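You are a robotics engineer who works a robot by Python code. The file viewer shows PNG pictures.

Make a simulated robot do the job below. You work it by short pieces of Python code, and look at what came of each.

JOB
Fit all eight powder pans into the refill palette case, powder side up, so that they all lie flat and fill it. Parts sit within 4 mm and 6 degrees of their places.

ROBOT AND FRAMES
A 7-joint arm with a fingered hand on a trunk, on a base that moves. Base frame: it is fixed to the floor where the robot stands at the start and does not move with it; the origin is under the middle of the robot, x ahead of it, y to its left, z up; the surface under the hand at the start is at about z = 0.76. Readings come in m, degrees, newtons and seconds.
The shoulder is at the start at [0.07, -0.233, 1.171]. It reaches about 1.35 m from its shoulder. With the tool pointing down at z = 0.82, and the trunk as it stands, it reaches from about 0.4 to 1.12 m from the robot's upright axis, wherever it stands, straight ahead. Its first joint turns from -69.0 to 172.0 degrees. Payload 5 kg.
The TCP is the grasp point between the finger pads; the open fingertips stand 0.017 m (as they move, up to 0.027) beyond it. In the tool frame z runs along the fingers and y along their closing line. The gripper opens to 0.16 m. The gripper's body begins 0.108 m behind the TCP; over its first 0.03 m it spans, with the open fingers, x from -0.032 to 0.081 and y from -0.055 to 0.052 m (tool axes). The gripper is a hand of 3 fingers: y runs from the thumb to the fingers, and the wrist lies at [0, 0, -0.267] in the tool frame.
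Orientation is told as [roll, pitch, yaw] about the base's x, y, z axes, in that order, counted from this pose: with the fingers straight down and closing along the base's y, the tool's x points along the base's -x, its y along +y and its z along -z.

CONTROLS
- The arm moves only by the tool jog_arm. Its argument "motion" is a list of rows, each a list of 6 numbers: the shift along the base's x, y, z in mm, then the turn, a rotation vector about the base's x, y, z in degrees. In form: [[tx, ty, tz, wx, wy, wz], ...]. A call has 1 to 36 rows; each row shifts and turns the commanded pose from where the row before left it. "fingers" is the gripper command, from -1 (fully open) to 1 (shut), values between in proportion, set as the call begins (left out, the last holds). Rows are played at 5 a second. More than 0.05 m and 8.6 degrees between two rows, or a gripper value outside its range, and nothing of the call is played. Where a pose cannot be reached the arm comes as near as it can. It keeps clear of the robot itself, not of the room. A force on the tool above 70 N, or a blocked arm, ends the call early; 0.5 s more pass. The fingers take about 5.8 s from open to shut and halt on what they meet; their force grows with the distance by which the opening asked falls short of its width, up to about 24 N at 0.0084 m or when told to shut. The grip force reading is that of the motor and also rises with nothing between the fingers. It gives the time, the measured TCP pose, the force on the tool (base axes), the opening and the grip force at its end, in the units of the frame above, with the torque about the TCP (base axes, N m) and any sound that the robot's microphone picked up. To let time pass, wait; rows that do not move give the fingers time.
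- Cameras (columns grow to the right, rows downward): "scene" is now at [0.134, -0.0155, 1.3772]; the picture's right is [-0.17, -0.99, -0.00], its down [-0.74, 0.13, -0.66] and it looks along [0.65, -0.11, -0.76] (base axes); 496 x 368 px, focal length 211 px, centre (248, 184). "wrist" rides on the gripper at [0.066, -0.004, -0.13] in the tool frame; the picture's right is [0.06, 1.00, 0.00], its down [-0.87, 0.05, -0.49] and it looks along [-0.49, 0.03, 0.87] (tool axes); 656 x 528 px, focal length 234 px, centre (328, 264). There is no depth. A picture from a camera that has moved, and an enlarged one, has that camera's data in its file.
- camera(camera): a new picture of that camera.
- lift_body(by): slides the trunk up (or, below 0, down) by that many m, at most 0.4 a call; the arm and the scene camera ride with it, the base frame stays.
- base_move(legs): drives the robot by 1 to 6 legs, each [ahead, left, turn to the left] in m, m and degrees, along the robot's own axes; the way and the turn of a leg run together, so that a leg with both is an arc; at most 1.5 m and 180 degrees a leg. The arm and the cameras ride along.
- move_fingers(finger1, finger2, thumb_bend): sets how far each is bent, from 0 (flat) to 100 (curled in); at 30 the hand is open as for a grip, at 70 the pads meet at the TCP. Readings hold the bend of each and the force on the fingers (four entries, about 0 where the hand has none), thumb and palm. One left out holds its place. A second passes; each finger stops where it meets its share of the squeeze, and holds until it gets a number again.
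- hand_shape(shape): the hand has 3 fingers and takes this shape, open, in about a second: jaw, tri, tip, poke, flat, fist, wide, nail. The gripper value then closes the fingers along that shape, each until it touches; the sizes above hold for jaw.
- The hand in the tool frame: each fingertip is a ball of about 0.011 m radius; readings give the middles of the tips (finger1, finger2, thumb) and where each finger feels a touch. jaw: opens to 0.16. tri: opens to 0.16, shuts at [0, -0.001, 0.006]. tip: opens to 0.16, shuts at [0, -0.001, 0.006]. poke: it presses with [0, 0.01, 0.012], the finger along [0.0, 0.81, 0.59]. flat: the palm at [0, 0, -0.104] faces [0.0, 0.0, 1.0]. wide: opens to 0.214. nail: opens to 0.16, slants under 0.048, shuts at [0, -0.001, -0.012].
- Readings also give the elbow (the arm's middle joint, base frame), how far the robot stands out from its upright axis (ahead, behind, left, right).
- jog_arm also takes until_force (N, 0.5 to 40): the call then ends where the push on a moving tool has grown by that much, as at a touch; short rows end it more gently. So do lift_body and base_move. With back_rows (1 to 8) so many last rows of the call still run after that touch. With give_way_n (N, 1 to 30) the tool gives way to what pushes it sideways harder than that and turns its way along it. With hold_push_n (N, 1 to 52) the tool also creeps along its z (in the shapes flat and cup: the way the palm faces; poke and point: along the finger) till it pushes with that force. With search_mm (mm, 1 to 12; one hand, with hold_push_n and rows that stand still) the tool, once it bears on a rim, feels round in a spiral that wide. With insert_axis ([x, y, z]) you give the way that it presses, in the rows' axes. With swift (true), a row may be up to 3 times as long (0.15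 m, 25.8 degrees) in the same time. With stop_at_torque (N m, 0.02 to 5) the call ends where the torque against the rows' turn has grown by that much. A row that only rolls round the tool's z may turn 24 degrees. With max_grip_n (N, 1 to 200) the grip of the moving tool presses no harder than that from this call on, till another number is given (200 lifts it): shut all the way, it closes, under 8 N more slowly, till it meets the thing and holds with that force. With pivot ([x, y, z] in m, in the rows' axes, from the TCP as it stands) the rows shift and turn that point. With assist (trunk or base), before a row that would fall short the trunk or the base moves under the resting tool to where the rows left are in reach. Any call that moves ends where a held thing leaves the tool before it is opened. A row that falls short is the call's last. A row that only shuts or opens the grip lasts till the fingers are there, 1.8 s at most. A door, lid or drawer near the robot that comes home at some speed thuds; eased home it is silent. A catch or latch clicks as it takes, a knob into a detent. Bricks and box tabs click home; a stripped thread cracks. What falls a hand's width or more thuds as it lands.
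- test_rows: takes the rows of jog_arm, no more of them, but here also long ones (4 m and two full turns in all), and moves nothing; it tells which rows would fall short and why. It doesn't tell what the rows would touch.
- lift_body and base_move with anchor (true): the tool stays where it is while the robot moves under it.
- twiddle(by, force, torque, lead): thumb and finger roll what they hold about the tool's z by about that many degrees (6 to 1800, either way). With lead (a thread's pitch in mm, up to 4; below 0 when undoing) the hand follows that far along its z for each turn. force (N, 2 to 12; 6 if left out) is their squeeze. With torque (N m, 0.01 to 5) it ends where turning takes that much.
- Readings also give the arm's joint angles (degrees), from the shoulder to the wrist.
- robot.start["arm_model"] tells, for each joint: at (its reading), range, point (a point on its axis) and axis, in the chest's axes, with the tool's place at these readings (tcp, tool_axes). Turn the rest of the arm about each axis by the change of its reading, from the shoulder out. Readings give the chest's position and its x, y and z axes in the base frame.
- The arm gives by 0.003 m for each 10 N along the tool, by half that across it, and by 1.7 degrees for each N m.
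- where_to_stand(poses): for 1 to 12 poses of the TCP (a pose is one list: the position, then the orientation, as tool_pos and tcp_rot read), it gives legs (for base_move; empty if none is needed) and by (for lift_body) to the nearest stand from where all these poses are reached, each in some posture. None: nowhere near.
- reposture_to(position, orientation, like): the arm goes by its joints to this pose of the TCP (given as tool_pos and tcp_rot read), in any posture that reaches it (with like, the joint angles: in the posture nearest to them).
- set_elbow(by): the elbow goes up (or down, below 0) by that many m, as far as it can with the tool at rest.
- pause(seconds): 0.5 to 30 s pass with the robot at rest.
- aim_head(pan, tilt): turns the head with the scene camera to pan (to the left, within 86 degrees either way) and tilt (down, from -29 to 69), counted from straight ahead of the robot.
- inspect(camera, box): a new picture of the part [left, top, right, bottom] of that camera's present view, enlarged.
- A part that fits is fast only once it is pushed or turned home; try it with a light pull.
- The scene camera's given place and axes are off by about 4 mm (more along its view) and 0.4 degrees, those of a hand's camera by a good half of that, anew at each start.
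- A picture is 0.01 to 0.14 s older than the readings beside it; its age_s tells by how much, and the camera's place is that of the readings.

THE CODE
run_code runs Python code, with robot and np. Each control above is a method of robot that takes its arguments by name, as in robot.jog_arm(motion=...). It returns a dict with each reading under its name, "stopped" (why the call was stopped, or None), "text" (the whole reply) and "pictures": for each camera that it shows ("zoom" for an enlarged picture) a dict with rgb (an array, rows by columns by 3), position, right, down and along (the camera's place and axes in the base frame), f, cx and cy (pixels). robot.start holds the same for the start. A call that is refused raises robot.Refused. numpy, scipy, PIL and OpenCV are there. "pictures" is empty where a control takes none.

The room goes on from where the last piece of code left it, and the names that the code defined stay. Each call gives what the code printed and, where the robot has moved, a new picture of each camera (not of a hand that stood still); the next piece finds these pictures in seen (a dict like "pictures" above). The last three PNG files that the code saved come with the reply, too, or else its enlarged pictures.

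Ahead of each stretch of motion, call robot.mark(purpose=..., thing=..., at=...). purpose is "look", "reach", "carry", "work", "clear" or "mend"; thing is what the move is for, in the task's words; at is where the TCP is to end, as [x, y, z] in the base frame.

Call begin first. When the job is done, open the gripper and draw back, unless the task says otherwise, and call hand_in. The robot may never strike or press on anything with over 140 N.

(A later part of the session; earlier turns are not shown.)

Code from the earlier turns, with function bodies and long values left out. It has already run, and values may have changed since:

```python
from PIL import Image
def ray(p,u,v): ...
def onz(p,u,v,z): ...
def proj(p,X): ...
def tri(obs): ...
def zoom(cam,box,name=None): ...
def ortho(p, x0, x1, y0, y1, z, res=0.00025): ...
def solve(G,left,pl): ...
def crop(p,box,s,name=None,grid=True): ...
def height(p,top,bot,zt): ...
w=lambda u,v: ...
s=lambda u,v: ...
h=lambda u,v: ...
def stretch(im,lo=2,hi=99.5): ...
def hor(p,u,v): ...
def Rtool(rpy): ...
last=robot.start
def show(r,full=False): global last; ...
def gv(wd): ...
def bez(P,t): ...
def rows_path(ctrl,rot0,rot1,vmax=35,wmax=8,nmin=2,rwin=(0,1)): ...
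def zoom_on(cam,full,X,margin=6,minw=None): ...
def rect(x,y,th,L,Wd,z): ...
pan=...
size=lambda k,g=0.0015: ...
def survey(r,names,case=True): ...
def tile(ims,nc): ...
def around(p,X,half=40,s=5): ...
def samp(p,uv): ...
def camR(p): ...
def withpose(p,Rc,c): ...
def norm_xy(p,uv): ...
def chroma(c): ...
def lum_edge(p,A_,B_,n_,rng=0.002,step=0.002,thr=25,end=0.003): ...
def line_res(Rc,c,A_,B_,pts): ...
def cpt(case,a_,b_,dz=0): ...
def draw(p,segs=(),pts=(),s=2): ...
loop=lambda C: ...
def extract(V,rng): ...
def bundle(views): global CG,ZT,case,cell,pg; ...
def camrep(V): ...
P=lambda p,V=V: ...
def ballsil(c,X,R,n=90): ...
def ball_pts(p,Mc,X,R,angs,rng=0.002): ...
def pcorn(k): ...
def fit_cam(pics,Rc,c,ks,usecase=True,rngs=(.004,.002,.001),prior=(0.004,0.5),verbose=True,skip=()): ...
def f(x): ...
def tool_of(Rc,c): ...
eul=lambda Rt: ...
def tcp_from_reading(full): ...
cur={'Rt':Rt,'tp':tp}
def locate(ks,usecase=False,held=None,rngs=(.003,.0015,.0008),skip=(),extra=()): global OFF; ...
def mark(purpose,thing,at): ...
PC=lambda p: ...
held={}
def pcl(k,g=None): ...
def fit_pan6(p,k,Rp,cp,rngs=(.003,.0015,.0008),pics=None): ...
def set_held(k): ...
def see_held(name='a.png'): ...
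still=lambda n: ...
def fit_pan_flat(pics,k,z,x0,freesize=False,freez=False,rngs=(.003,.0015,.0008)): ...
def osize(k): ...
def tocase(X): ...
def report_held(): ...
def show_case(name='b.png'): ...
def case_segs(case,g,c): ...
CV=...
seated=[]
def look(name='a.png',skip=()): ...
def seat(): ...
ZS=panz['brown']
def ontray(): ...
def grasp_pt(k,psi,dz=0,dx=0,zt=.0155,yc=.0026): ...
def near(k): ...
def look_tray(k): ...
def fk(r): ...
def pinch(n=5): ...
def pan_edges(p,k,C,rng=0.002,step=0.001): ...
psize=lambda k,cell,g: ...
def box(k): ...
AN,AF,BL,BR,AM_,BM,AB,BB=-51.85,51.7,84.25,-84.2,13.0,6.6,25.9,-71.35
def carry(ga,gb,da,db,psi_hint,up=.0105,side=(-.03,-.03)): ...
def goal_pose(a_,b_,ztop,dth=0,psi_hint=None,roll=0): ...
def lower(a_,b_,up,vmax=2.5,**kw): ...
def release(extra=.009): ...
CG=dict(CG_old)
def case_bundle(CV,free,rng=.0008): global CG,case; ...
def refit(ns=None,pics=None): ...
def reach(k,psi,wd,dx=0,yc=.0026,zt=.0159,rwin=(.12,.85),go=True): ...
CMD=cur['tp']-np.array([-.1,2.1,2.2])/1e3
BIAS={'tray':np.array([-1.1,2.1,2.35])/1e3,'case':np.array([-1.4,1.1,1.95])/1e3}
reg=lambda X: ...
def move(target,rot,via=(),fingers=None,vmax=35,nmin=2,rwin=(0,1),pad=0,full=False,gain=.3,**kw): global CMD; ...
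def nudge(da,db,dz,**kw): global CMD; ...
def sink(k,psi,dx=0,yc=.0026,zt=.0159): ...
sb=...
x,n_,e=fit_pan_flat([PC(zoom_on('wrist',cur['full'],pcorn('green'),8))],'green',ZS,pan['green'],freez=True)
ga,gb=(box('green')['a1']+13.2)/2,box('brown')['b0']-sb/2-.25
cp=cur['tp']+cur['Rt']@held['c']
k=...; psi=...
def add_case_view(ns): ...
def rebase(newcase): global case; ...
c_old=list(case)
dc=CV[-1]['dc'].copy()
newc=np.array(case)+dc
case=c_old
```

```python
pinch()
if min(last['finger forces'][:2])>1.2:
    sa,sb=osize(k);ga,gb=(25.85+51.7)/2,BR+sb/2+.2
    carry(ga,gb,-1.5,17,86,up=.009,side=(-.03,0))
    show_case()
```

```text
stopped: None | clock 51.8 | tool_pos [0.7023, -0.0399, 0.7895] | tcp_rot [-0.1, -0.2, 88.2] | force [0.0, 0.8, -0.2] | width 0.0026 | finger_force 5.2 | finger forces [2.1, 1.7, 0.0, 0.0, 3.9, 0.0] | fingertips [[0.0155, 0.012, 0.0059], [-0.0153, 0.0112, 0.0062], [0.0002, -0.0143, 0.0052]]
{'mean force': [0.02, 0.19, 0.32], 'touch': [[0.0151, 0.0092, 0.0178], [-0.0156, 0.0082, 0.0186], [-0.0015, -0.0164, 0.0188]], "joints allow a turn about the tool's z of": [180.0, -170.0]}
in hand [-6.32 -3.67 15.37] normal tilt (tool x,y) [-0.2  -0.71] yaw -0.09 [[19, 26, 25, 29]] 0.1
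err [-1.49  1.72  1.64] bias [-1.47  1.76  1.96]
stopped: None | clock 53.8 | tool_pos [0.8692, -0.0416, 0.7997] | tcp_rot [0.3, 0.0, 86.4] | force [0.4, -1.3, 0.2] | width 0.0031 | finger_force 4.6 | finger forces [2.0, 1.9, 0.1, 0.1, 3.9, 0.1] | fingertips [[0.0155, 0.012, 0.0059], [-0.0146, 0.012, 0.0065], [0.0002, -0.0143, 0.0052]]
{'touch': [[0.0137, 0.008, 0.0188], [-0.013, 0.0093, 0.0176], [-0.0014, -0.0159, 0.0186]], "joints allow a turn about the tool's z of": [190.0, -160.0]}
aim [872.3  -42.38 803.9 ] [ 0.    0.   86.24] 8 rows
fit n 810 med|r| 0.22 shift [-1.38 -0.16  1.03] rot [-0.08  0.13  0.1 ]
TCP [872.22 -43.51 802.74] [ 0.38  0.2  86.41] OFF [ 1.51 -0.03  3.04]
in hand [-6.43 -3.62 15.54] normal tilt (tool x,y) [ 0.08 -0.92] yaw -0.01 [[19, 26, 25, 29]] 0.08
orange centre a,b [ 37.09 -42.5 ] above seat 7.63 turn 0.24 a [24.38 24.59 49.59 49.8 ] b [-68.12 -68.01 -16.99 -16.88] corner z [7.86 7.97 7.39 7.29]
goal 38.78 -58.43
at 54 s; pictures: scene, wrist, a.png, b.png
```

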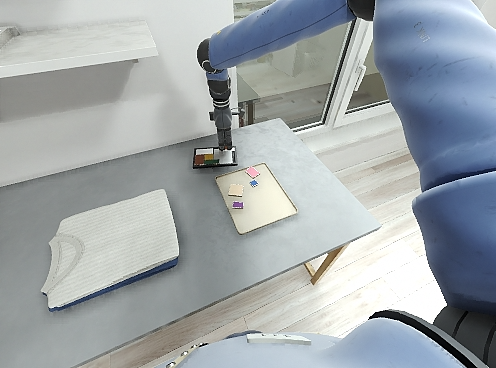

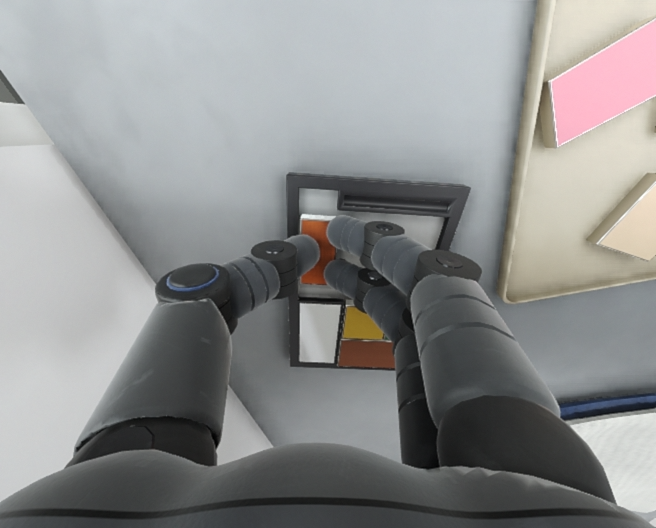

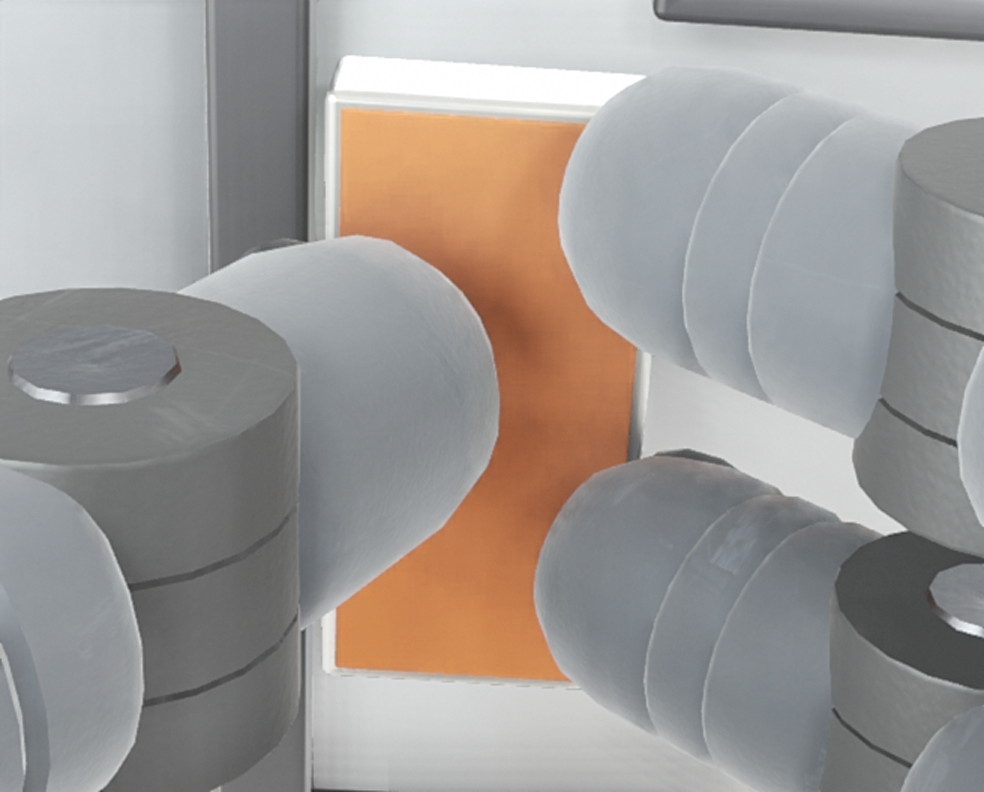

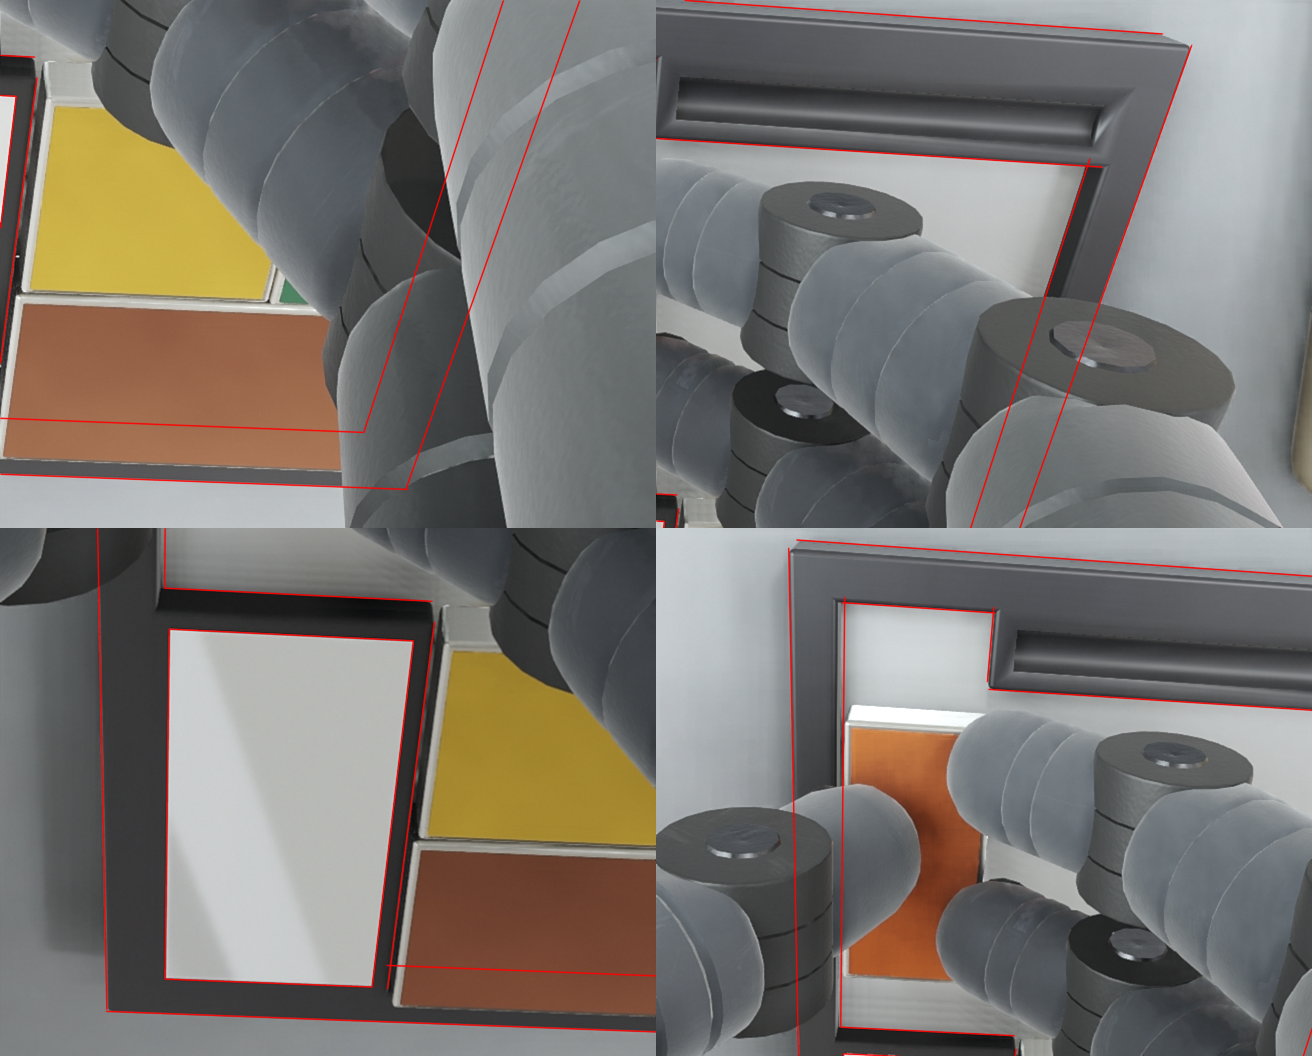

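```python
def update_case(ns,skip=()):
    global case
    add_case_view(ns);CV[-1]['skip']=skip;c_old=list(case)
    case_bundle(CV,list(CG),rng=.001)
    dc=CV[-1]['dc'].copy();newc=np.array(case)+dc
    for V_ in CV: V_['dc']=V_['dc']-dc
    case=c_old;rebase(newc);print('case moved',(newc-c_old)*[1e3,1e3,1,1e3])
    Rt,tp=tool_of(CV[-1]['Rc'],CV[-1]['c']);BIAS['case']=BIAS['case']+.5*(tp-cur['tp']);cur.update(Rt=Rt,tp=tp,Rc=CV[-1]['Rc'],c=CV[-1]['c']);print(tp,eul(Rt))
CG['dep']=5.7;CG['af']=51.8
update_case(['pink','cream'],skip=(0,1));refit();report_held()
zn=PC(zoom_on('wrist',cur['full'],np.array([cpt(case,20,-90),cpt(case,60,-65)]),5))
for a0,dz in ((51.8,-CG['dep']),(25.9,-CG['dep'])):
    o=np.arange(-1,1.01,.1);X=np.array([[cpt(case,a0+x_,b_,dz) for x_ in o] for b_ in np.linspace(-82,-74,20)])
    print(a0,[(round(float(a0+x_),1),int(v)) for x_,v in zip(o,samp(zn,proj(zn,X.reshape(-1,3)).reshape(20,-1,2)).mean((0,2)))])
Image.fromarray(zn['rgb']).save('b.png')
```

```text
[(0, 29, -0.5), (1, 36, -0.1), (2, 16, 0.2), (3, 43, -0.2), (4, 10, 0.9), (5, 4, 0.1), (6, 36, 0.2), (7, 75, 0.0), (8, 81, -0.0), (9, 56, 0.2), (10, 90, -0.1), (12, 15, 0.4), (13, 34, -0.1), (14, 15, -0.2), (15, 34, -0.2)] 0.23 [-0.16 -0.42  0.18  0.  ]
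[(0, 29, 0.1), (1, 36, -0.1), (2, 17, -0.3), (3, 43, -0.3), (4, 8, 0.1), (5, 4, -0.1), (6, 36, 0.0), (7, 75, -0.2), (9, 57, -0.1), (10, 90, -0.1), (11, 57, -0.2), (12, 15, -0.2), (13, 34, -0.3), (14, 15, -0.4), (15, 34, -0.2)] 0.21 [-0.16 -0.42  0.18  0.  ]
[(0, 14, 0.9), (1, 36, 0.0), (2, 17, -0.5), (3, 43, 0.1), (4, 7, 0.3), (5, 4, 0.2), (6, 36, 0.1), (7, 62, -0.4), (9, 57, -0.1), (10, 90, 0.0), (11, 33, -0.0), (12, 15, -0.4), (13, 34, -0.5), (14, 15, -0.3), (15, 34, -0.1)] 0.21 [-0.16 -0.42  0.18  0.  ]
[(3, 5, 0.1), (6, 57, -0.3), (7, 82, 0.1), (9, 72, -0.1), (10, 58, 0.0), (11, 19, 0.3), (12, 11, 0.1), (13, 34, 0.2), (14, 5, 0.2)] 0.25 [-0.16 -0.42  0.18  0.  ]
[(1, 38, 0.1), (2, 22, 0.3), (3, 29, 0.0), (6, 18, -0.3), (7, 27, -0.0), (8, 28, -0.0), (9, 27, -0.2), (10, 94, 0.0), (11, 14, 0.0), (12, 13, -0.1), (13, 34, 0.1), (14, 19, 0.3), (15, 62, 0.1)] 0.12 [ 0.09 -0.3  -0.02  0.  ]
[(2, 51, 0.0), (3, 57, 0.2), (4, 7, 0.1), (5, 4, 0.9), (6, 68, 0.2), (7, 33, -0.2), (8, 6, -0.2), (9, 79, 0.1), (10, 101, 0.2), (13, 36, 0.1), (14, 30, -0.0), (15, 11, 0.0)] 0.23 [ 0.02 -0.   -0.    0.  ]
[(2, 39, -0.1), (3, 28, -7.9), (4, 10, -0.3), (5, 5, -0.8), (6, 62, 0.0), (7, 14, 1.7), (8, 29, 0.3), (10, 41, -0.3), (11, 74, 0.1), (12, 15, 0.1), (13, 34, 0.0), (14, 16, 0.2), (15, 46, 0.1)] 0.12 [-0.02  0.19  0.05  0.  ]
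[ 0.84189  0.0075  -3.84282  0.77653] {'an': -51.9, 'af': 51.38, 'bl': 84.11, 'br': -84.38, 'am': 13.21, 'bm': 6.67, 'ab': 25.73, 'bb': -71.42, 'oa': 59.87, 'ob': 92.24, 'dep': 5.46, 'hh': 9.93, 'm0': 15.93, 'm1': 50.11, 'm2': 9.42, 'm3': 82.51, 'mz': 0.19, 'rr': 0.87, 'ro': 1.1}
case moved [-0.10317073  0.17171454  0.05233148  0.09722371]
[ 0.87208947 -0.0433653   0.80279981] [ 0.31772853  0.1665954  86.40914287]
brown ok {'a0': -51.53, 'a1': 12.56, 'b0': 46.24, 'b1': 84.42} turn 0.0 [98  0 82 54] 0.13
green hidden {'a0': -51.85, 'a1': -26.63, 'b0': -18.09, 'b1': 46.0} turn -0.04 [2 2 0 0] 0.0
yellow ok {'a0': -26.28, 'a1': 11.91, 'b0': 7.41, 'b1': 45.6} turn -0.02 [68  9 14 68] 0.08
orange centre a,b [ 37.04 -42.55] above seat 7.69 turn 0.19 a [24.35 24.52 49.56 49.73] b [-68.16 -68.08 -17.03 -16.95] corner z [7.92 8.   7.46 7.38]
51.8 [(50.8, 141), (50.9, 140), (51.0, 139), (51.1, 138), (51.2, 138), (51.3, 137), (51.4, 137), (51.5, 136), (51.6, 136), (51.7, 137), (51.8, 131), (51.9, 110), (52.0, 103), (52.1, 104), (52.2, 105), (52.3, 100), (52.4, 77), (52.5, 49), (52.6, 40), (52.7, 45), (52.8, 53)]
25.9 [(24.9, 97), (25.0, 98), (25.1, 94), (25.2, 81), (25.3, 65), (25.4, 53), (25.5, 56), (25.6, 85), (25.7, 116), (25.8, 122), (25.9, 132), (26.0, 149), (26.1, 154), (26.2, 155), (26.3, 156), (26.4, 157), (26.5, 158), (26.6, 159), (26.7, 159), (26.8, 160), (26.9, 160)]
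at 54 s; pictures: b.png
```

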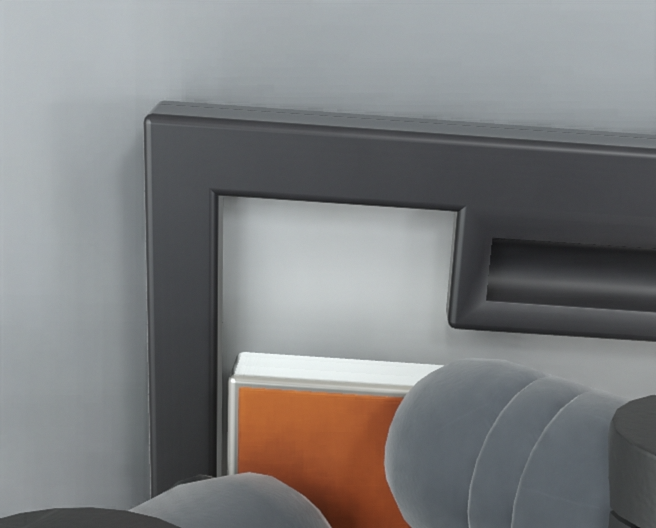

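```python
SK=[(0,1,3,5)]
_look=look
def look(name='a.png',skip=None): return _look(name,SK[0])
ga=38.89
lower(ga-.1,-44.2,1.6,dth=-.05)
```

```text
err [-1.69  0.78  0.86] bias [-1.58  1.52  1.65]
stopped: None | clock 55.1 | tool_pos [0.8704, -0.0433, 0.7944] | tcp_rot [0.2, 0.0, 86.4] | force [0.4, -1.1, -0.6] | width 0.0031 | finger_force 5.3 | finger forces [2.0, 1.9, 0.0, 0.0, 3.8, 0.0] | fingertips [[0.0155, 0.012, 0.0059], [-0.0146, 0.012, 0.0065], [0.0002, -0.0143, 0.0052]]
{'mean force': [-0.07, -0.17, -0.23], 'touch': [[0.0132, 0.0095, 0.0176], [-0.0142, 0.0091, 0.0186], [-0.0008, -0.0163, 0.0196]], "joints allow a turn about the tool's z of": [190.0, -160.0]}
aim [873.61 -45.15 796.67] [ 0.    0.   86.17] 6 rows
fit n 821 med|r| 0.16 shift [0.54 0.64 0.48] rot [-0.04 -0.09  0.01]
TCP [873.17 -45.74 796.79] [ 0.12  0.13 86.39] OFF [2.24 0.53 3.48]
in hand [-6.44 -3.62 15.57] normal tilt (tool x,y) [ 0.09 -0.93] yaw -0.01 [[19, 26, 25, 29]] 0.07
orange centre a,b [ 38.33 -44.83] above seat 1.67 turn 0.17 a [25.65 25.8  50.86 51.02] b [-70.43 -70.36 -19.3  -19.23] corner z [1.88 1.92 1.46 1.42]
goal 38.89 -58.43
at 55 s; pictures: scene, wrist, a.png
```

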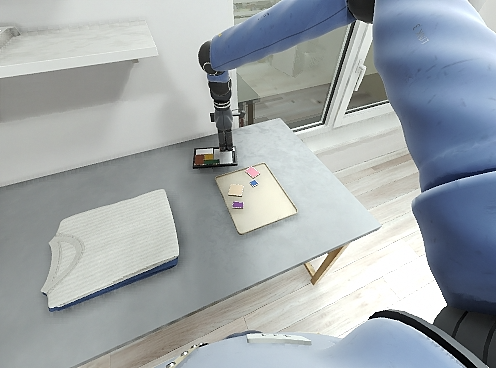

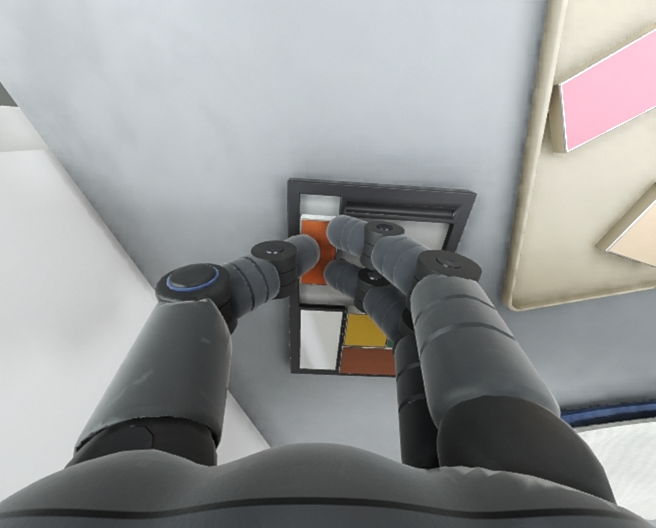

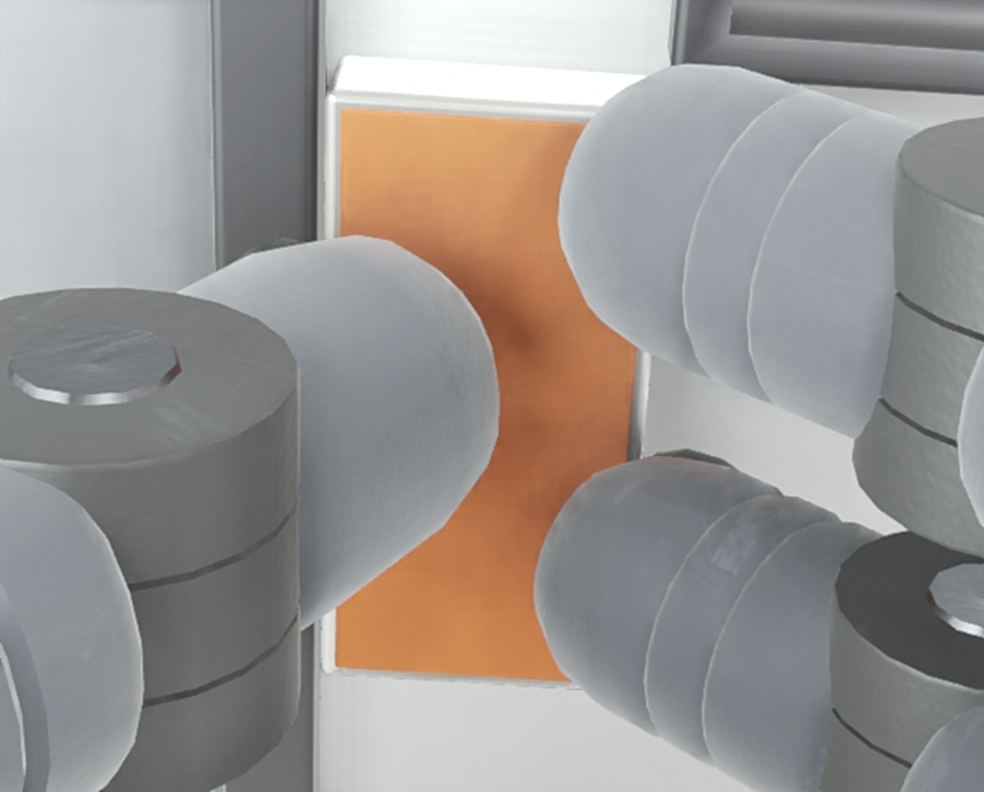

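```python
def steps(L,pad=2,**kw):
    global CMD
    D=[(cpt(case,*q)-cpt(case,0,0))*1e3 for q in L]
    r=show(robot.jog_arm(motion=[list(d)+[0,0,0] for d in D]+still(pad),**kw));d=np.sum(D,0)/1e3;cur['tp']=cur['tp']+d;CMD=CMD+d;return r
steps([(.6,-.1,0),(0,-.4,0),(0,-1.5,0)])
Rp,cp=look();ab=tocase(cp)
if ab[1]<-46.3 and abs(np.array(last['mean force'][:2])).max()<.6 and abs(ab[0]-38.85)<.35:
    d=(BR+sb/2+.35-ab[1]);steps([(0,d*f_,-.5*f_) for f_ in (.2,.3,.25,.17,.08)]);look()
```

```text
stopped: None | clock 56.2 | tool_pos [0.8707, -0.0449, 0.7941] | tcp_rot [0.2, -0.1, 86.4] | force [-0.1, 0.5, 0.2] | width 0.0031 | finger_force 4.6 | finger forces [2.0, 1.9, 0.1, 0.0, 3.9, 0.1] | fingertips [[0.0155, 0.012, 0.0059], [-0.0146, 0.012, 0.0065], [0.0002, -0.0143, 0.0052]]
{'mean force': [0.23, 0.78, -0.25], 'touch': [[0.0149, 0.009, 0.0188], [-0.0135, 0.0091, 0.018], [-0.0005, -0.0166, 0.0196]], "joints allow a turn about the tool's z of": [200.0, -160.0]}
fit n 850 med|r| 0.18 shift [-0.25 -0.24 -1.35] rot [-0.03  0.07 -0.  ]
TCP [873.25 -46.73 796.61] [ 0.15  0.11 86.38] OFF [1.82 0.23 2.1 ]
in hand [-6.45 -3.63 15.55] normal tilt (tool x,y) [ 0.09 -0.95] yaw -0.03 [[19, 26, 25, 29]] 0.07
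orange centre a,b [ 38.48 -45.81] above seat 1.51 turn 0.14 a [25.82 25.94 51.03 51.15] b [-71.41 -71.35 -20.28 -20.21] corner z [1.74 1.76 1.28 1.25]
at 56 s; pictures: scene, wrist, a.png
```

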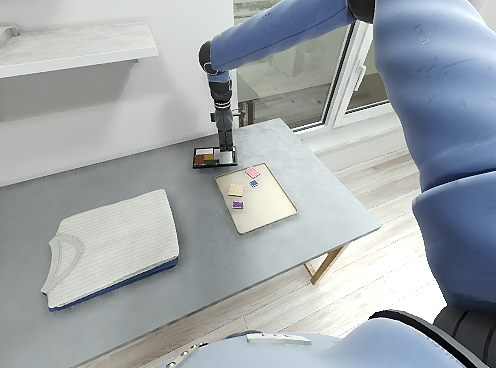

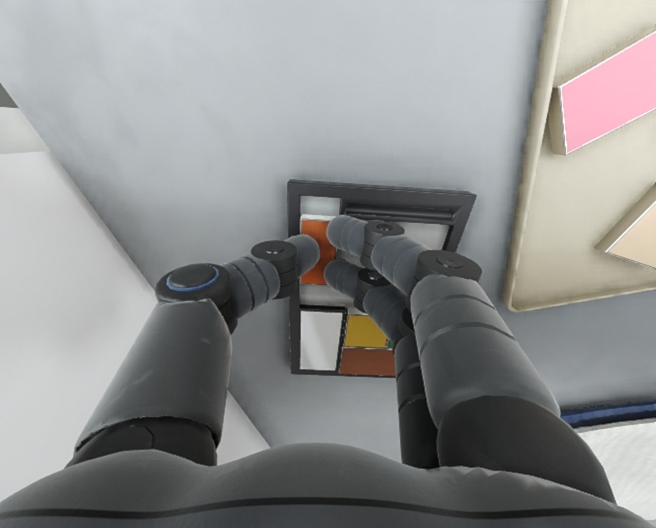

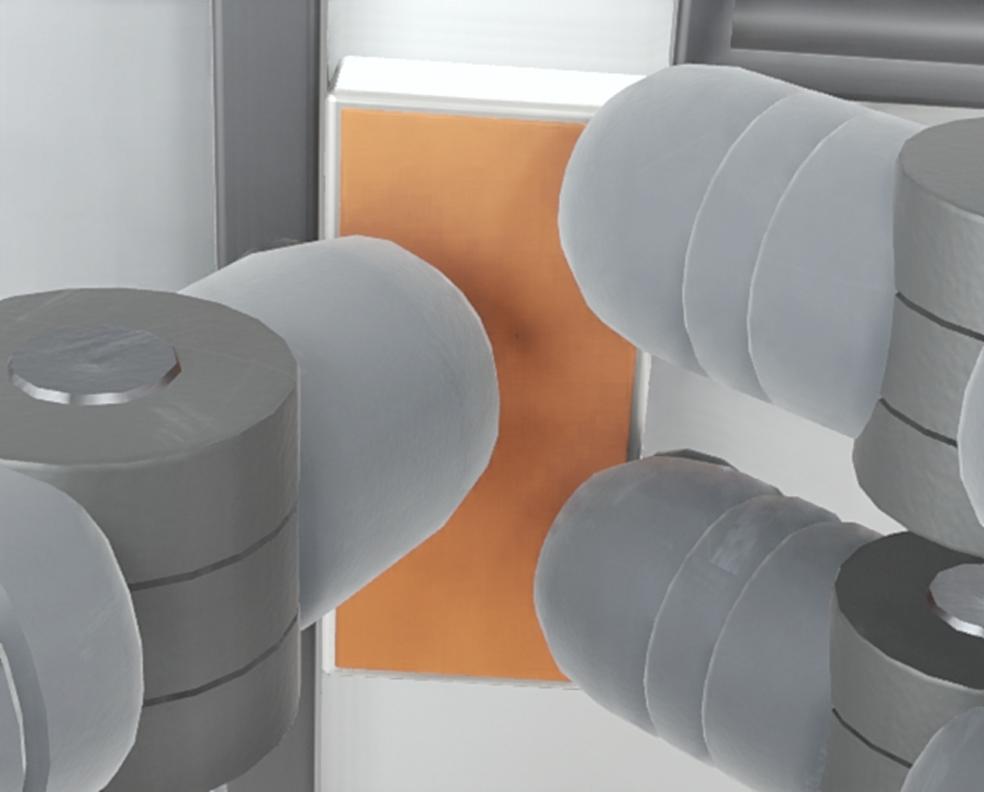

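```python
steps([(.25,.6,0),(.35,0,0)])
Rp,cp=look();ab=tocase(cp)
```

```text
stopped: None | clock 57.1 | tool_pos [0.8703, -0.044, 0.7935] | tcp_rot [0.2, 0.0, 86.4] | force [-0.2, 1.4, -0.4] | width 0.0031 | finger_force 5.1 | finger forces [2.1, 1.9, 0.0, 0.0, 3.6, 0.1] | fingertips [[0.0155, 0.012, 0.0059], [-0.0146, 0.012, 0.0065], [0.0002, -0.0143, 0.0052]]
{'mean force': [-0.45, -0.06, -0.1], 'touch': [[0.0153, 0.0089, 0.0181], [-0.0136, 0.009, 0.0188], [-0.0016, -0.0163, 0.0184]], "joints allow a turn about the tool's z of": [200.0, -160.0]}
fit n 820 med|r| 0.17 shift [ 0.82 -0.32 -0.5 ] rot [-0.03 -0.03  0.06]
TCP [874.23 -46.65 796.06] [ 0.15  0.13 86.36] OFF [ 2.63 -0.16  1.57]
in hand [-6.4  -3.51 15.46] normal tilt (tool x,y) [ 0.02 -0.75] yaw -0.05 [[19, 26, 25, 29]] 0.1
orange centre a,b [ 39.34 -45.71] above seat 1.05 turn 0.1 a [26.69 26.78 51.9  51.99] b [-71.3  -71.26 -20.17 -20.13] corner z [1.19 1.29 0.9  0.8 ]
at 57 s; pictures: scene, wrist, a.png
```

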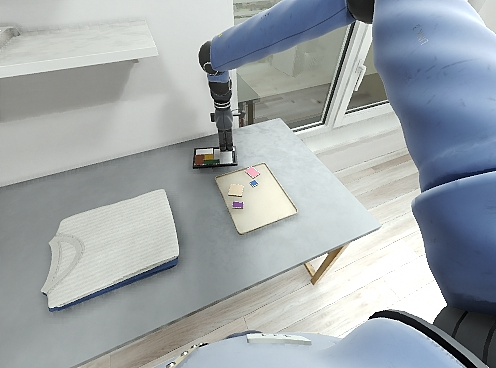

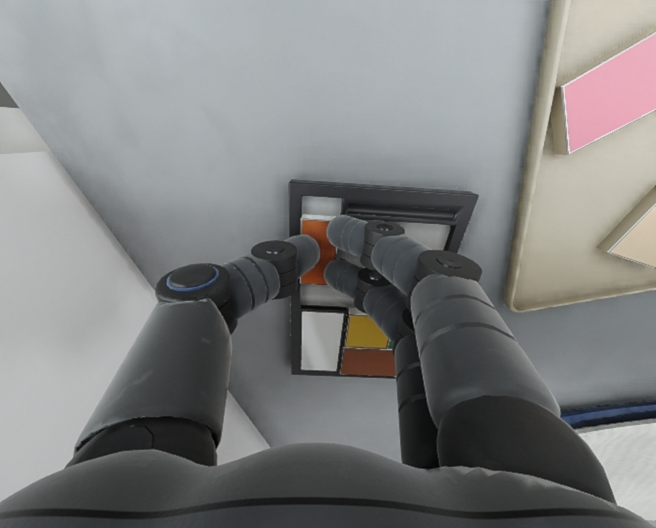

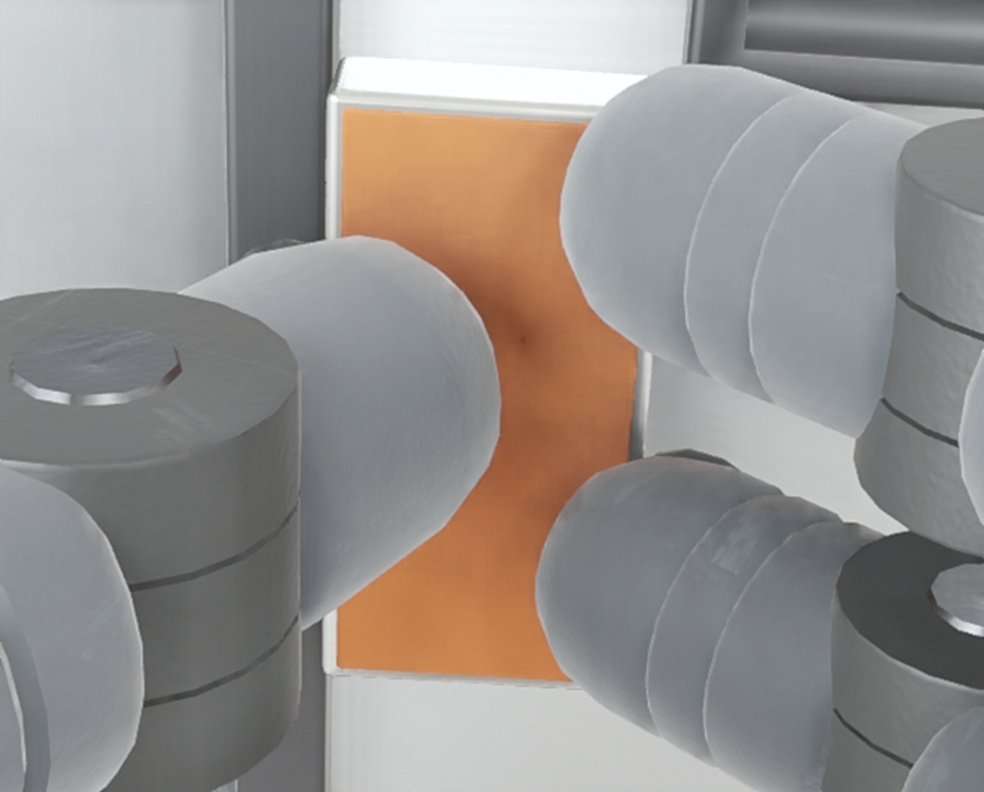

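```python
d=(BR+sb/2+.2-ab[1]);steps([(-.2*f_,d*f_,0) for f_ in (.12,.25,.28,.22,.13)]);Rp,cp=look()
```

```text
stopped: None | clock 58.6 | tool_pos [0.8704, -0.0569, 0.7941] | tcp_rot [0.2, 0.0, 86.4] | force [0.3, 0.2, -0.7] | width 0.003 | finger_force 5.1 | finger forces [1.8, 1.8, 0.0, 0.0, 3.8, 0.0] | fingertips [[0.0155, 0.012, 0.0059], [-0.0146, 0.012, 0.0065], [0.0002, -0.0143, 0.0052]]
{'mean force': [-0.29, 0.23, 0.1], 'touch': [[0.0141, 0.0087, 0.0187], [-0.0141, 0.0088, 0.0177], [-0.0014, -0.0153, 0.0186]], "joints allow a turn about the tool's z of": [200.0, -160.0]}
fit n 811 med|r| 0.17 shift [-0.57  0.39  0.6 ] rot [-0.03  0.    0.02]
TCP [873.41 -58.77 796.11] [ 0.12  0.15 86.28] OFF [2.03 0.17 2.14]
in hand [-6.39 -3.45 15.41] normal tilt (tool x,y) [ 0.   -0.68] yaw -0.02 [[19, 26, 25, 29]] 0.1
orange centre a,b [ 39.27 -57.89] above seat 1.14 turn 0.05 a [26.65 26.69 51.86 51.9 ] b [-83.46 -83.44 -32.33 -32.31] corner z [1.25 1.39 1.03 0.9 ]
at 59 s; pictures: scene, wrist, a.png
```

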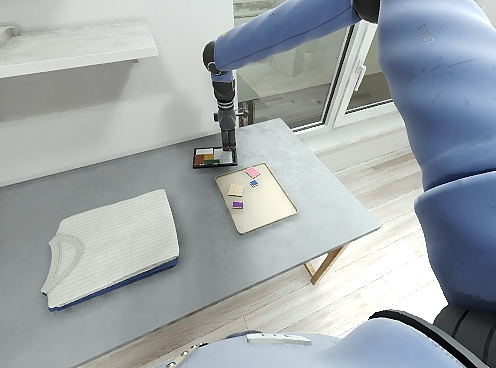

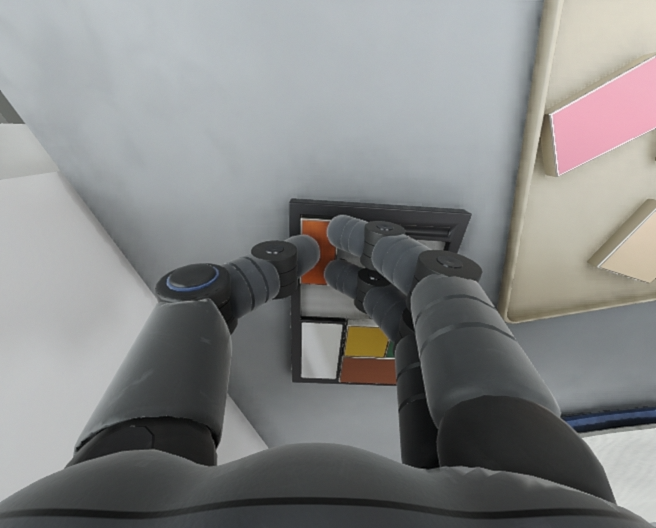

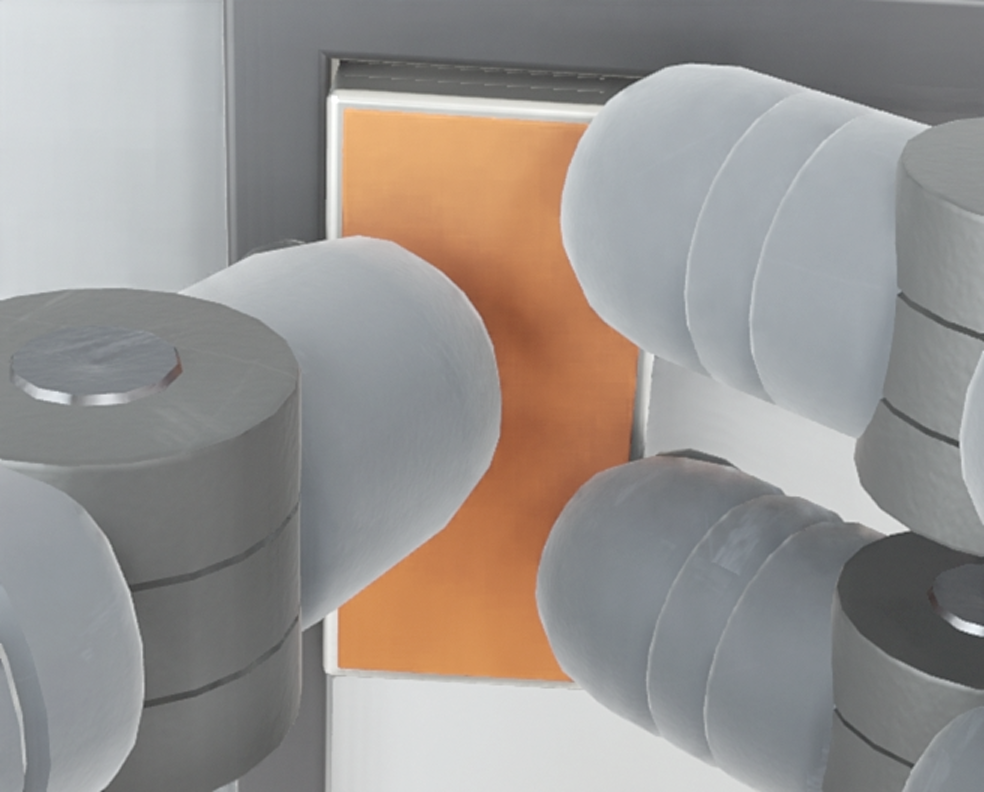

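```python
steps([(-.1,-.75,-.2)],pad=0);look(None)
release();refit()
cp=cur['tp']+cur['Rt']@held['c']
if abs(cp[2]-ZS)<.0007:
    k='purple';psi=pan[k][2]-90
    reach(k,psi,.024,yc=.003,rwin=(.1,.9))
    if .0150<held['c'][2]<.0164 and abs(held['c'][0])<.0015: pinch()
```

```text
stopped: None | clock 59.1 | tool_pos [0.8705, -0.0569, 0.7944] | tcp_rot [0.2, 0.0, 86.4] | force [-0.1, -0.7, 0.4] | width 0.003 | finger_force 5.5 | finger forces [1.9, 1.8, 0.0, 0.1, 3.8, 0.0] | fingertips [[0.0155, 0.012, 0.0059], [-0.0146, 0.012, 0.0065], [0.0002, -0.0143, 0.0052]]
{'touch': [[0.0145, 0.0091, 0.0177], [-0.014, 0.009, 0.0173], [-0.0011, -0.0155, 0.0187]], "joints allow a turn about the tool's z of": [200.0, -160.0]}
fit n 822 med|r| 0.17 shift [0.15 0.78 0.92] rot [-0.09  0.12 -0.08]
TCP [873.37 -59.46 796.78] [ 0.11  0.15 86.27] OFF [2.01 0.75 2.95]
in hand [-6.39 -3.45 15.42] normal tilt (tool x,y) [ 0.01 -0.63] yaw -0.02 [[19, 26, 25, 29]] 0.11
orange centre a,b [ 39.28 -58.58] above seat 1.81 turn 0.04 a [26.66 26.69 51.87 51.91] b [-84.15 -84.14 -33.02 -33.  ] corner z [1.91 2.04 1.71 1.58]
stopped: None | clock 59.9 | tool_pos [0.8704, -0.0569, 0.7944] | tcp_rot [0.2, 0.0, 86.4] | force [0.7, 0.3, -0.3] | width 0.012 | finger_force 0.1 | finger forces [0.1, 0.0, 0.0, 0.0, 0.1, 0.0] | fingertips [[0.0143, 0.0164, 0.0062], [-0.0151, 0.0164, 0.0059], [0.0002, -0.018, 0.0055]]
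{'mean force': [-0.02, 0.02, 0.19], "joints allow a turn about the tool's z of": [200.0, -160.0]}
fit n 889 med|r| 0.19 shift [0.37 0.16 0.08] rot [-0.09  0.16 -0.07]
TCP [873.32 -59.4  796.75] [ 0.16  0.15 86.29] OFF [2.1  0.7  2.91]
in hand [-6.29 -3.21 16.83] normal tilt (tool x,y) [0.19 0.05] yaw 0.17 [[48, 35, 34, 35]] 0.13
orange centre a,b [ 38.98 -58.62] above seat 0.36 turn 0.25 a [26.26 26.48 51.47 51.7 ] b [-84.24 -84.13 -33.11 -33.  ] corner z [0.41 0.37 0.32 0.36]
flat fit [ 38.97 -58.64] z-seat 0.42 [30 21 21 21] 0.14
{'a0': np.float64(26.26), 'a1': np.float64(51.69), 'b0': np.float64(-84.26), 'b1': np.float64(-33.02)}
brown ok {'a0': -51.52, 'a1': 12.58, 'b0': 46.23, 'b1': 84.41} turn -0.01 [99  7 86 68] 0.14
green ok {'a0': -51.91, 'a1': -26.62, 'b0': -17.98, 'b1': 46.14} turn -0.07 [25 13  0  0] 0.05
yellow ok {'a0': -26.25, 'a1': 11.92, 'b0': 7.43, 'b1': 45.61} turn -0.0 [66 32 56 68] 0.14
orange ok {'a0': 26.23, 'a1': 51.69, 'b0': -84.09, 'b1': -32.84} turn 0.27 [58 42 42 42] 0.45
err [-1.78  2.16  1.93] bias [-1.86  2.02  1.91]
stopped: None | clock 64.4 | tool_pos [0.5701, -0.0501, 0.7943] | tcp_rot [0.1, 0.2, -13.8] | force [-0.6, 0.3, 1.0] | width 0.0238 | finger_force 0.0 | finger forces [0.0, 0.1, 0.0, 0.0, 0.0, 0.0] | fingertips [[0.015, 0.0218, 0.0058], [-0.0148, 0.0216, 0.0056], [-0.0001, -0.0232, 0.0054]]
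{"joints allow a turn about the tool's z of": [60.0, -290.0]}
aim [572.96 -51.49 797.61] [  0.     0.   -13.91] 20 rows
fit n 705 med|r| 0.31 shift [ 2.71 -4.12 -0.31] rot [ 0.27 -0.02  0.09]
TCP [573.78 -53.16 797.47] [  0.19   0.2  -13.75] OFF [ 4.88 -2.71  2.55]
pan in tool [ 1.13 -1.63 20.76]
err [-1.04  0.34  1.78] bias [-1.62  1.52  1.87]
stopped: None | clock 65.2 | tool_pos [0.5697, -0.049, 0.7898] | tcp_rot [0.1, 0.3, -13.8] | force [0.7, 0.3, 0.4] | width 0.0238 | finger_force 0.1 | finger forces [0.0, 0.0, 0.1, 0.0, 0.2, 0.0] | fingertips [[0.015, 0.0218, 0.0058], [-0.0148, 0.0216, 0.0056], [-0.0001, -0.0232, 0.0054]]
{"joints allow a turn about the tool's z of": [60.0, -290.0]}
aim [572.96 -51.49 792.51] [  0.     0.   -13.91] 2 rows
fit n 714 med|r| 0.31 shift [ 0.2  -0.06 -0.02] rot [0.18 0.05 0.01]
TCP [573.67 -51.7  792.27] [  0.19   0.23 -13.75] OFF [ 4.97 -2.36  2.43]
pan in tool [ 0.68 -3.01 15.56]
stopped: None | clock 66.2 | tool_pos [0.5699, -0.0491, 0.7899] | tcp_rot [0.2, 0.1, -13.7] | force [-1.5, -0.7, 0.2] | width 0.0158 | finger_force 5.3 | finger forces [2.3, 2.4, 0.0, 0.0, 4.8, 0.0] | fingertips [[0.0151, 0.0186, 0.006], [-0.0155, 0.019, 0.0055], [0.0005, -0.0203, 0.0047]]
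{'mean force': [0.13, 0.26, 0.04], 'touch': [[0.0116, 0.0164, 0.0183], [-0.011, 0.0161, 0.0183], [0.0001, -0.0221, 0.018]], "joints allow a turn about the tool's z of": [60.0, -290.0]}
in hand [ 0.93 -3.25 15.28] normal tilt (tool x,y) [-0.18  0.15] yaw 89.9 [[47, 5, 38, 19]] 0.19
at 66 s; pictures: scene, wrist, a.png
```

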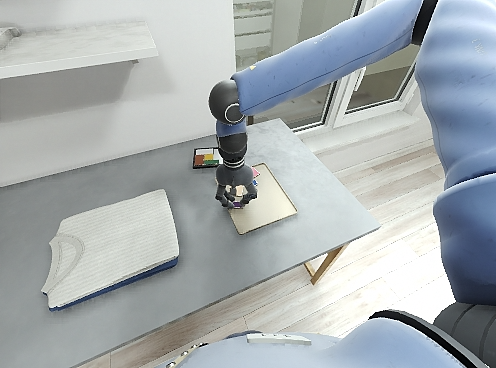

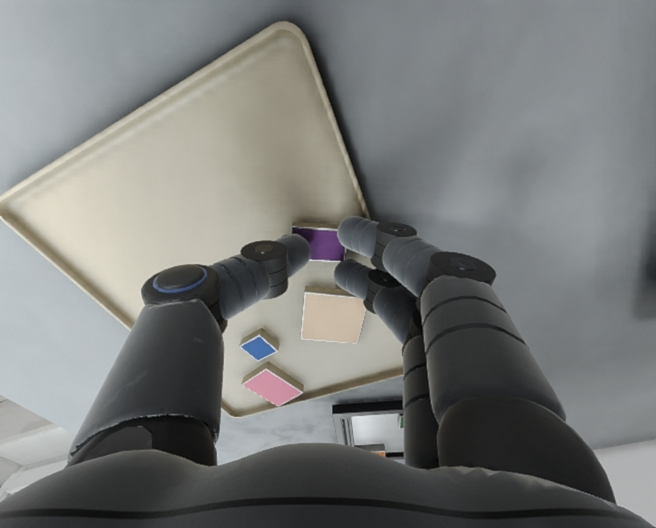

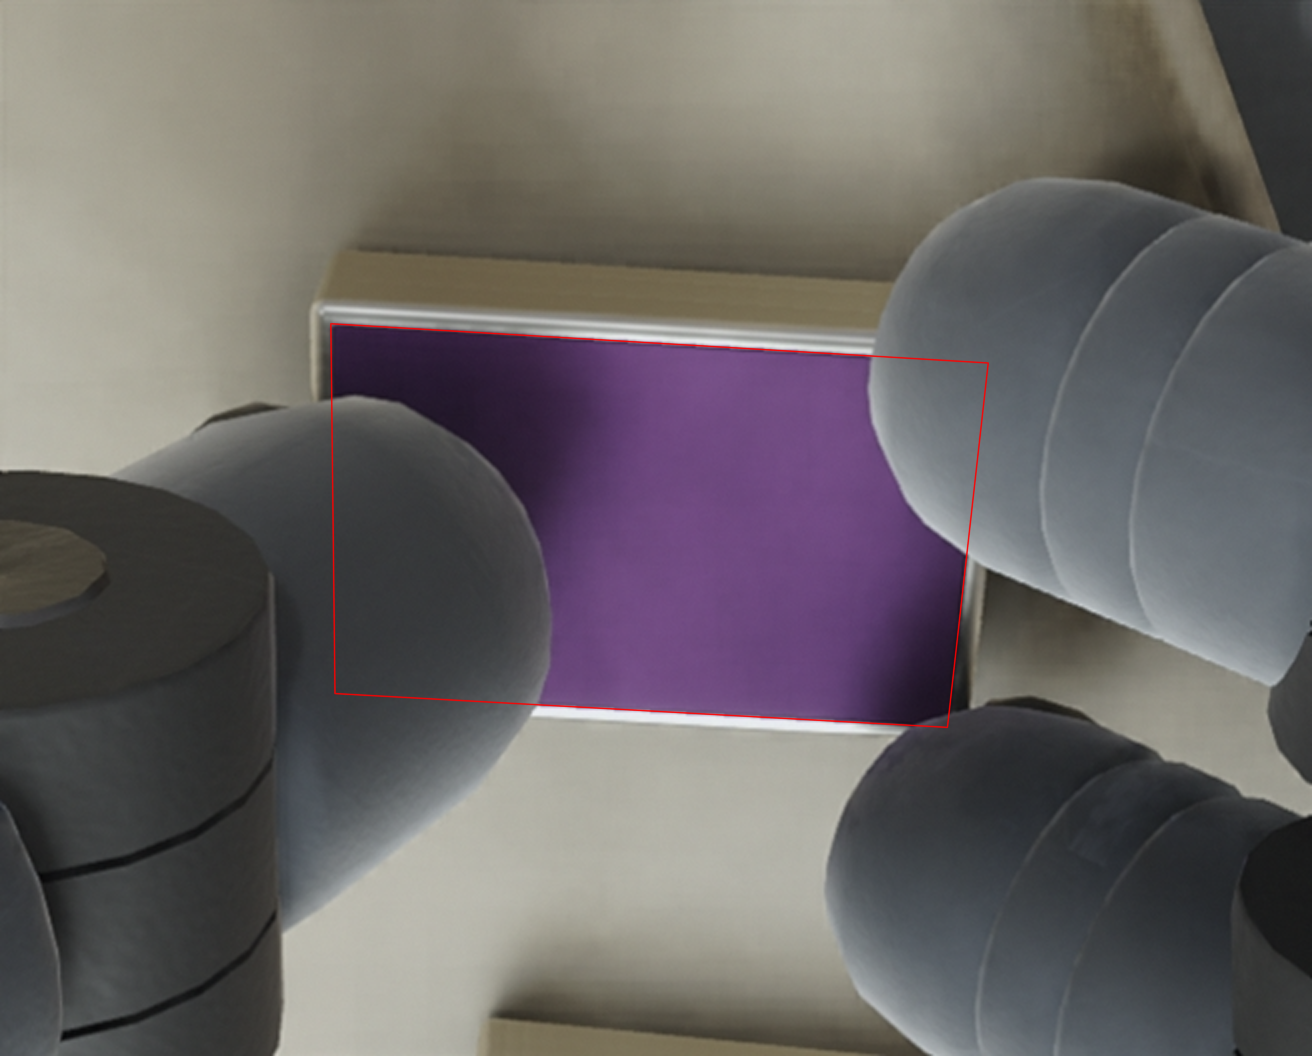

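```python
SK[0]=(0,1,3,4,5)
sa,sb=osize(k);ga,gb=box('orange')['a0']-sa/2-.1,BB+sb/2+.15
carry(ga,gb,-3,3,0,up=.0105,side=(-.03,0))
show_case();refit()
```

```text
err [-0.91  1.31  1.63] bias [-1.64  1.71  1.73]
stopped: None | clock 69.1 | tool_pos [0.8475, -0.0374, 0.8024] | tcp_rot [-0.3, -0.1, -3.5] | force [0.3, -0.2, -0.6] | width 0.0157 | finger_force 5.1 | finger forces [2.3, 2.3, 0.1, 0.1, 5.0, 0.0] | fingertips [[0.0151, 0.0186, 0.006], [-0.0155, 0.019, 0.0055], [0.0005, -0.0203, 0.0047]]
{'touch': [[0.0114, 0.0161, 0.0175], [-0.0107, 0.0164, 0.0171], [0.0001, -0.0222, 0.0182]], "joints allow a turn about the tool's z of": [100.0, -260.0]}
aim [850.26 -38.82 805.3 ] [ 0.    0.   -3.69] 12 rows
fit n 1071 med|r| 0.25 shift [-1.95  1.69  0.24] rot [-0.15  0.01 -0.22]
TCP [851.39 -39.64 804.56] [-0.38 -0.19 -3.76] OFF [ 2.99 -1.26  2.67]
in hand [ 1.   -3.22 15.11] normal tilt (tool x,y) [-0.17  0.58] yaw 89.7 [[47, 6, 38, 19]] 0.16
purple centre a,b [ 11.69 -49.92] above seat 9.94 turn -0.27 a [-1.01 -0.83 24.2  24.38] b [-69.07 -68.95 -30.9  -30.78] corner z [ 9.62 10.25 10.26  9.62]
goal 13.52 -52.11
brown ok {'a0': -51.57, 'a1': 12.54, 'b0': 46.22, 'b1': 84.42} turn -0.03 [93 34 94 68] 0.18
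green ok {'a0': -51.89, 'a1': -26.62, 'b0': -17.96, 'b1': 46.15} turn -0.05 [84 21 82 21] 0.23
yellow ok {'a0': -26.31, 'a1': 11.87, 'b0': 7.42, 'b1': 45.6} turn -0.01 [67 39 61 26] 0.15
orange ok {'a0': 25.35, 'a1': 53.63, 'b0': -86.64, 'b1': -34.07} turn -3.49 [39  0 48 12] 2.45
at 69 s; pictures: scene, wrist, a.png, b.png
```

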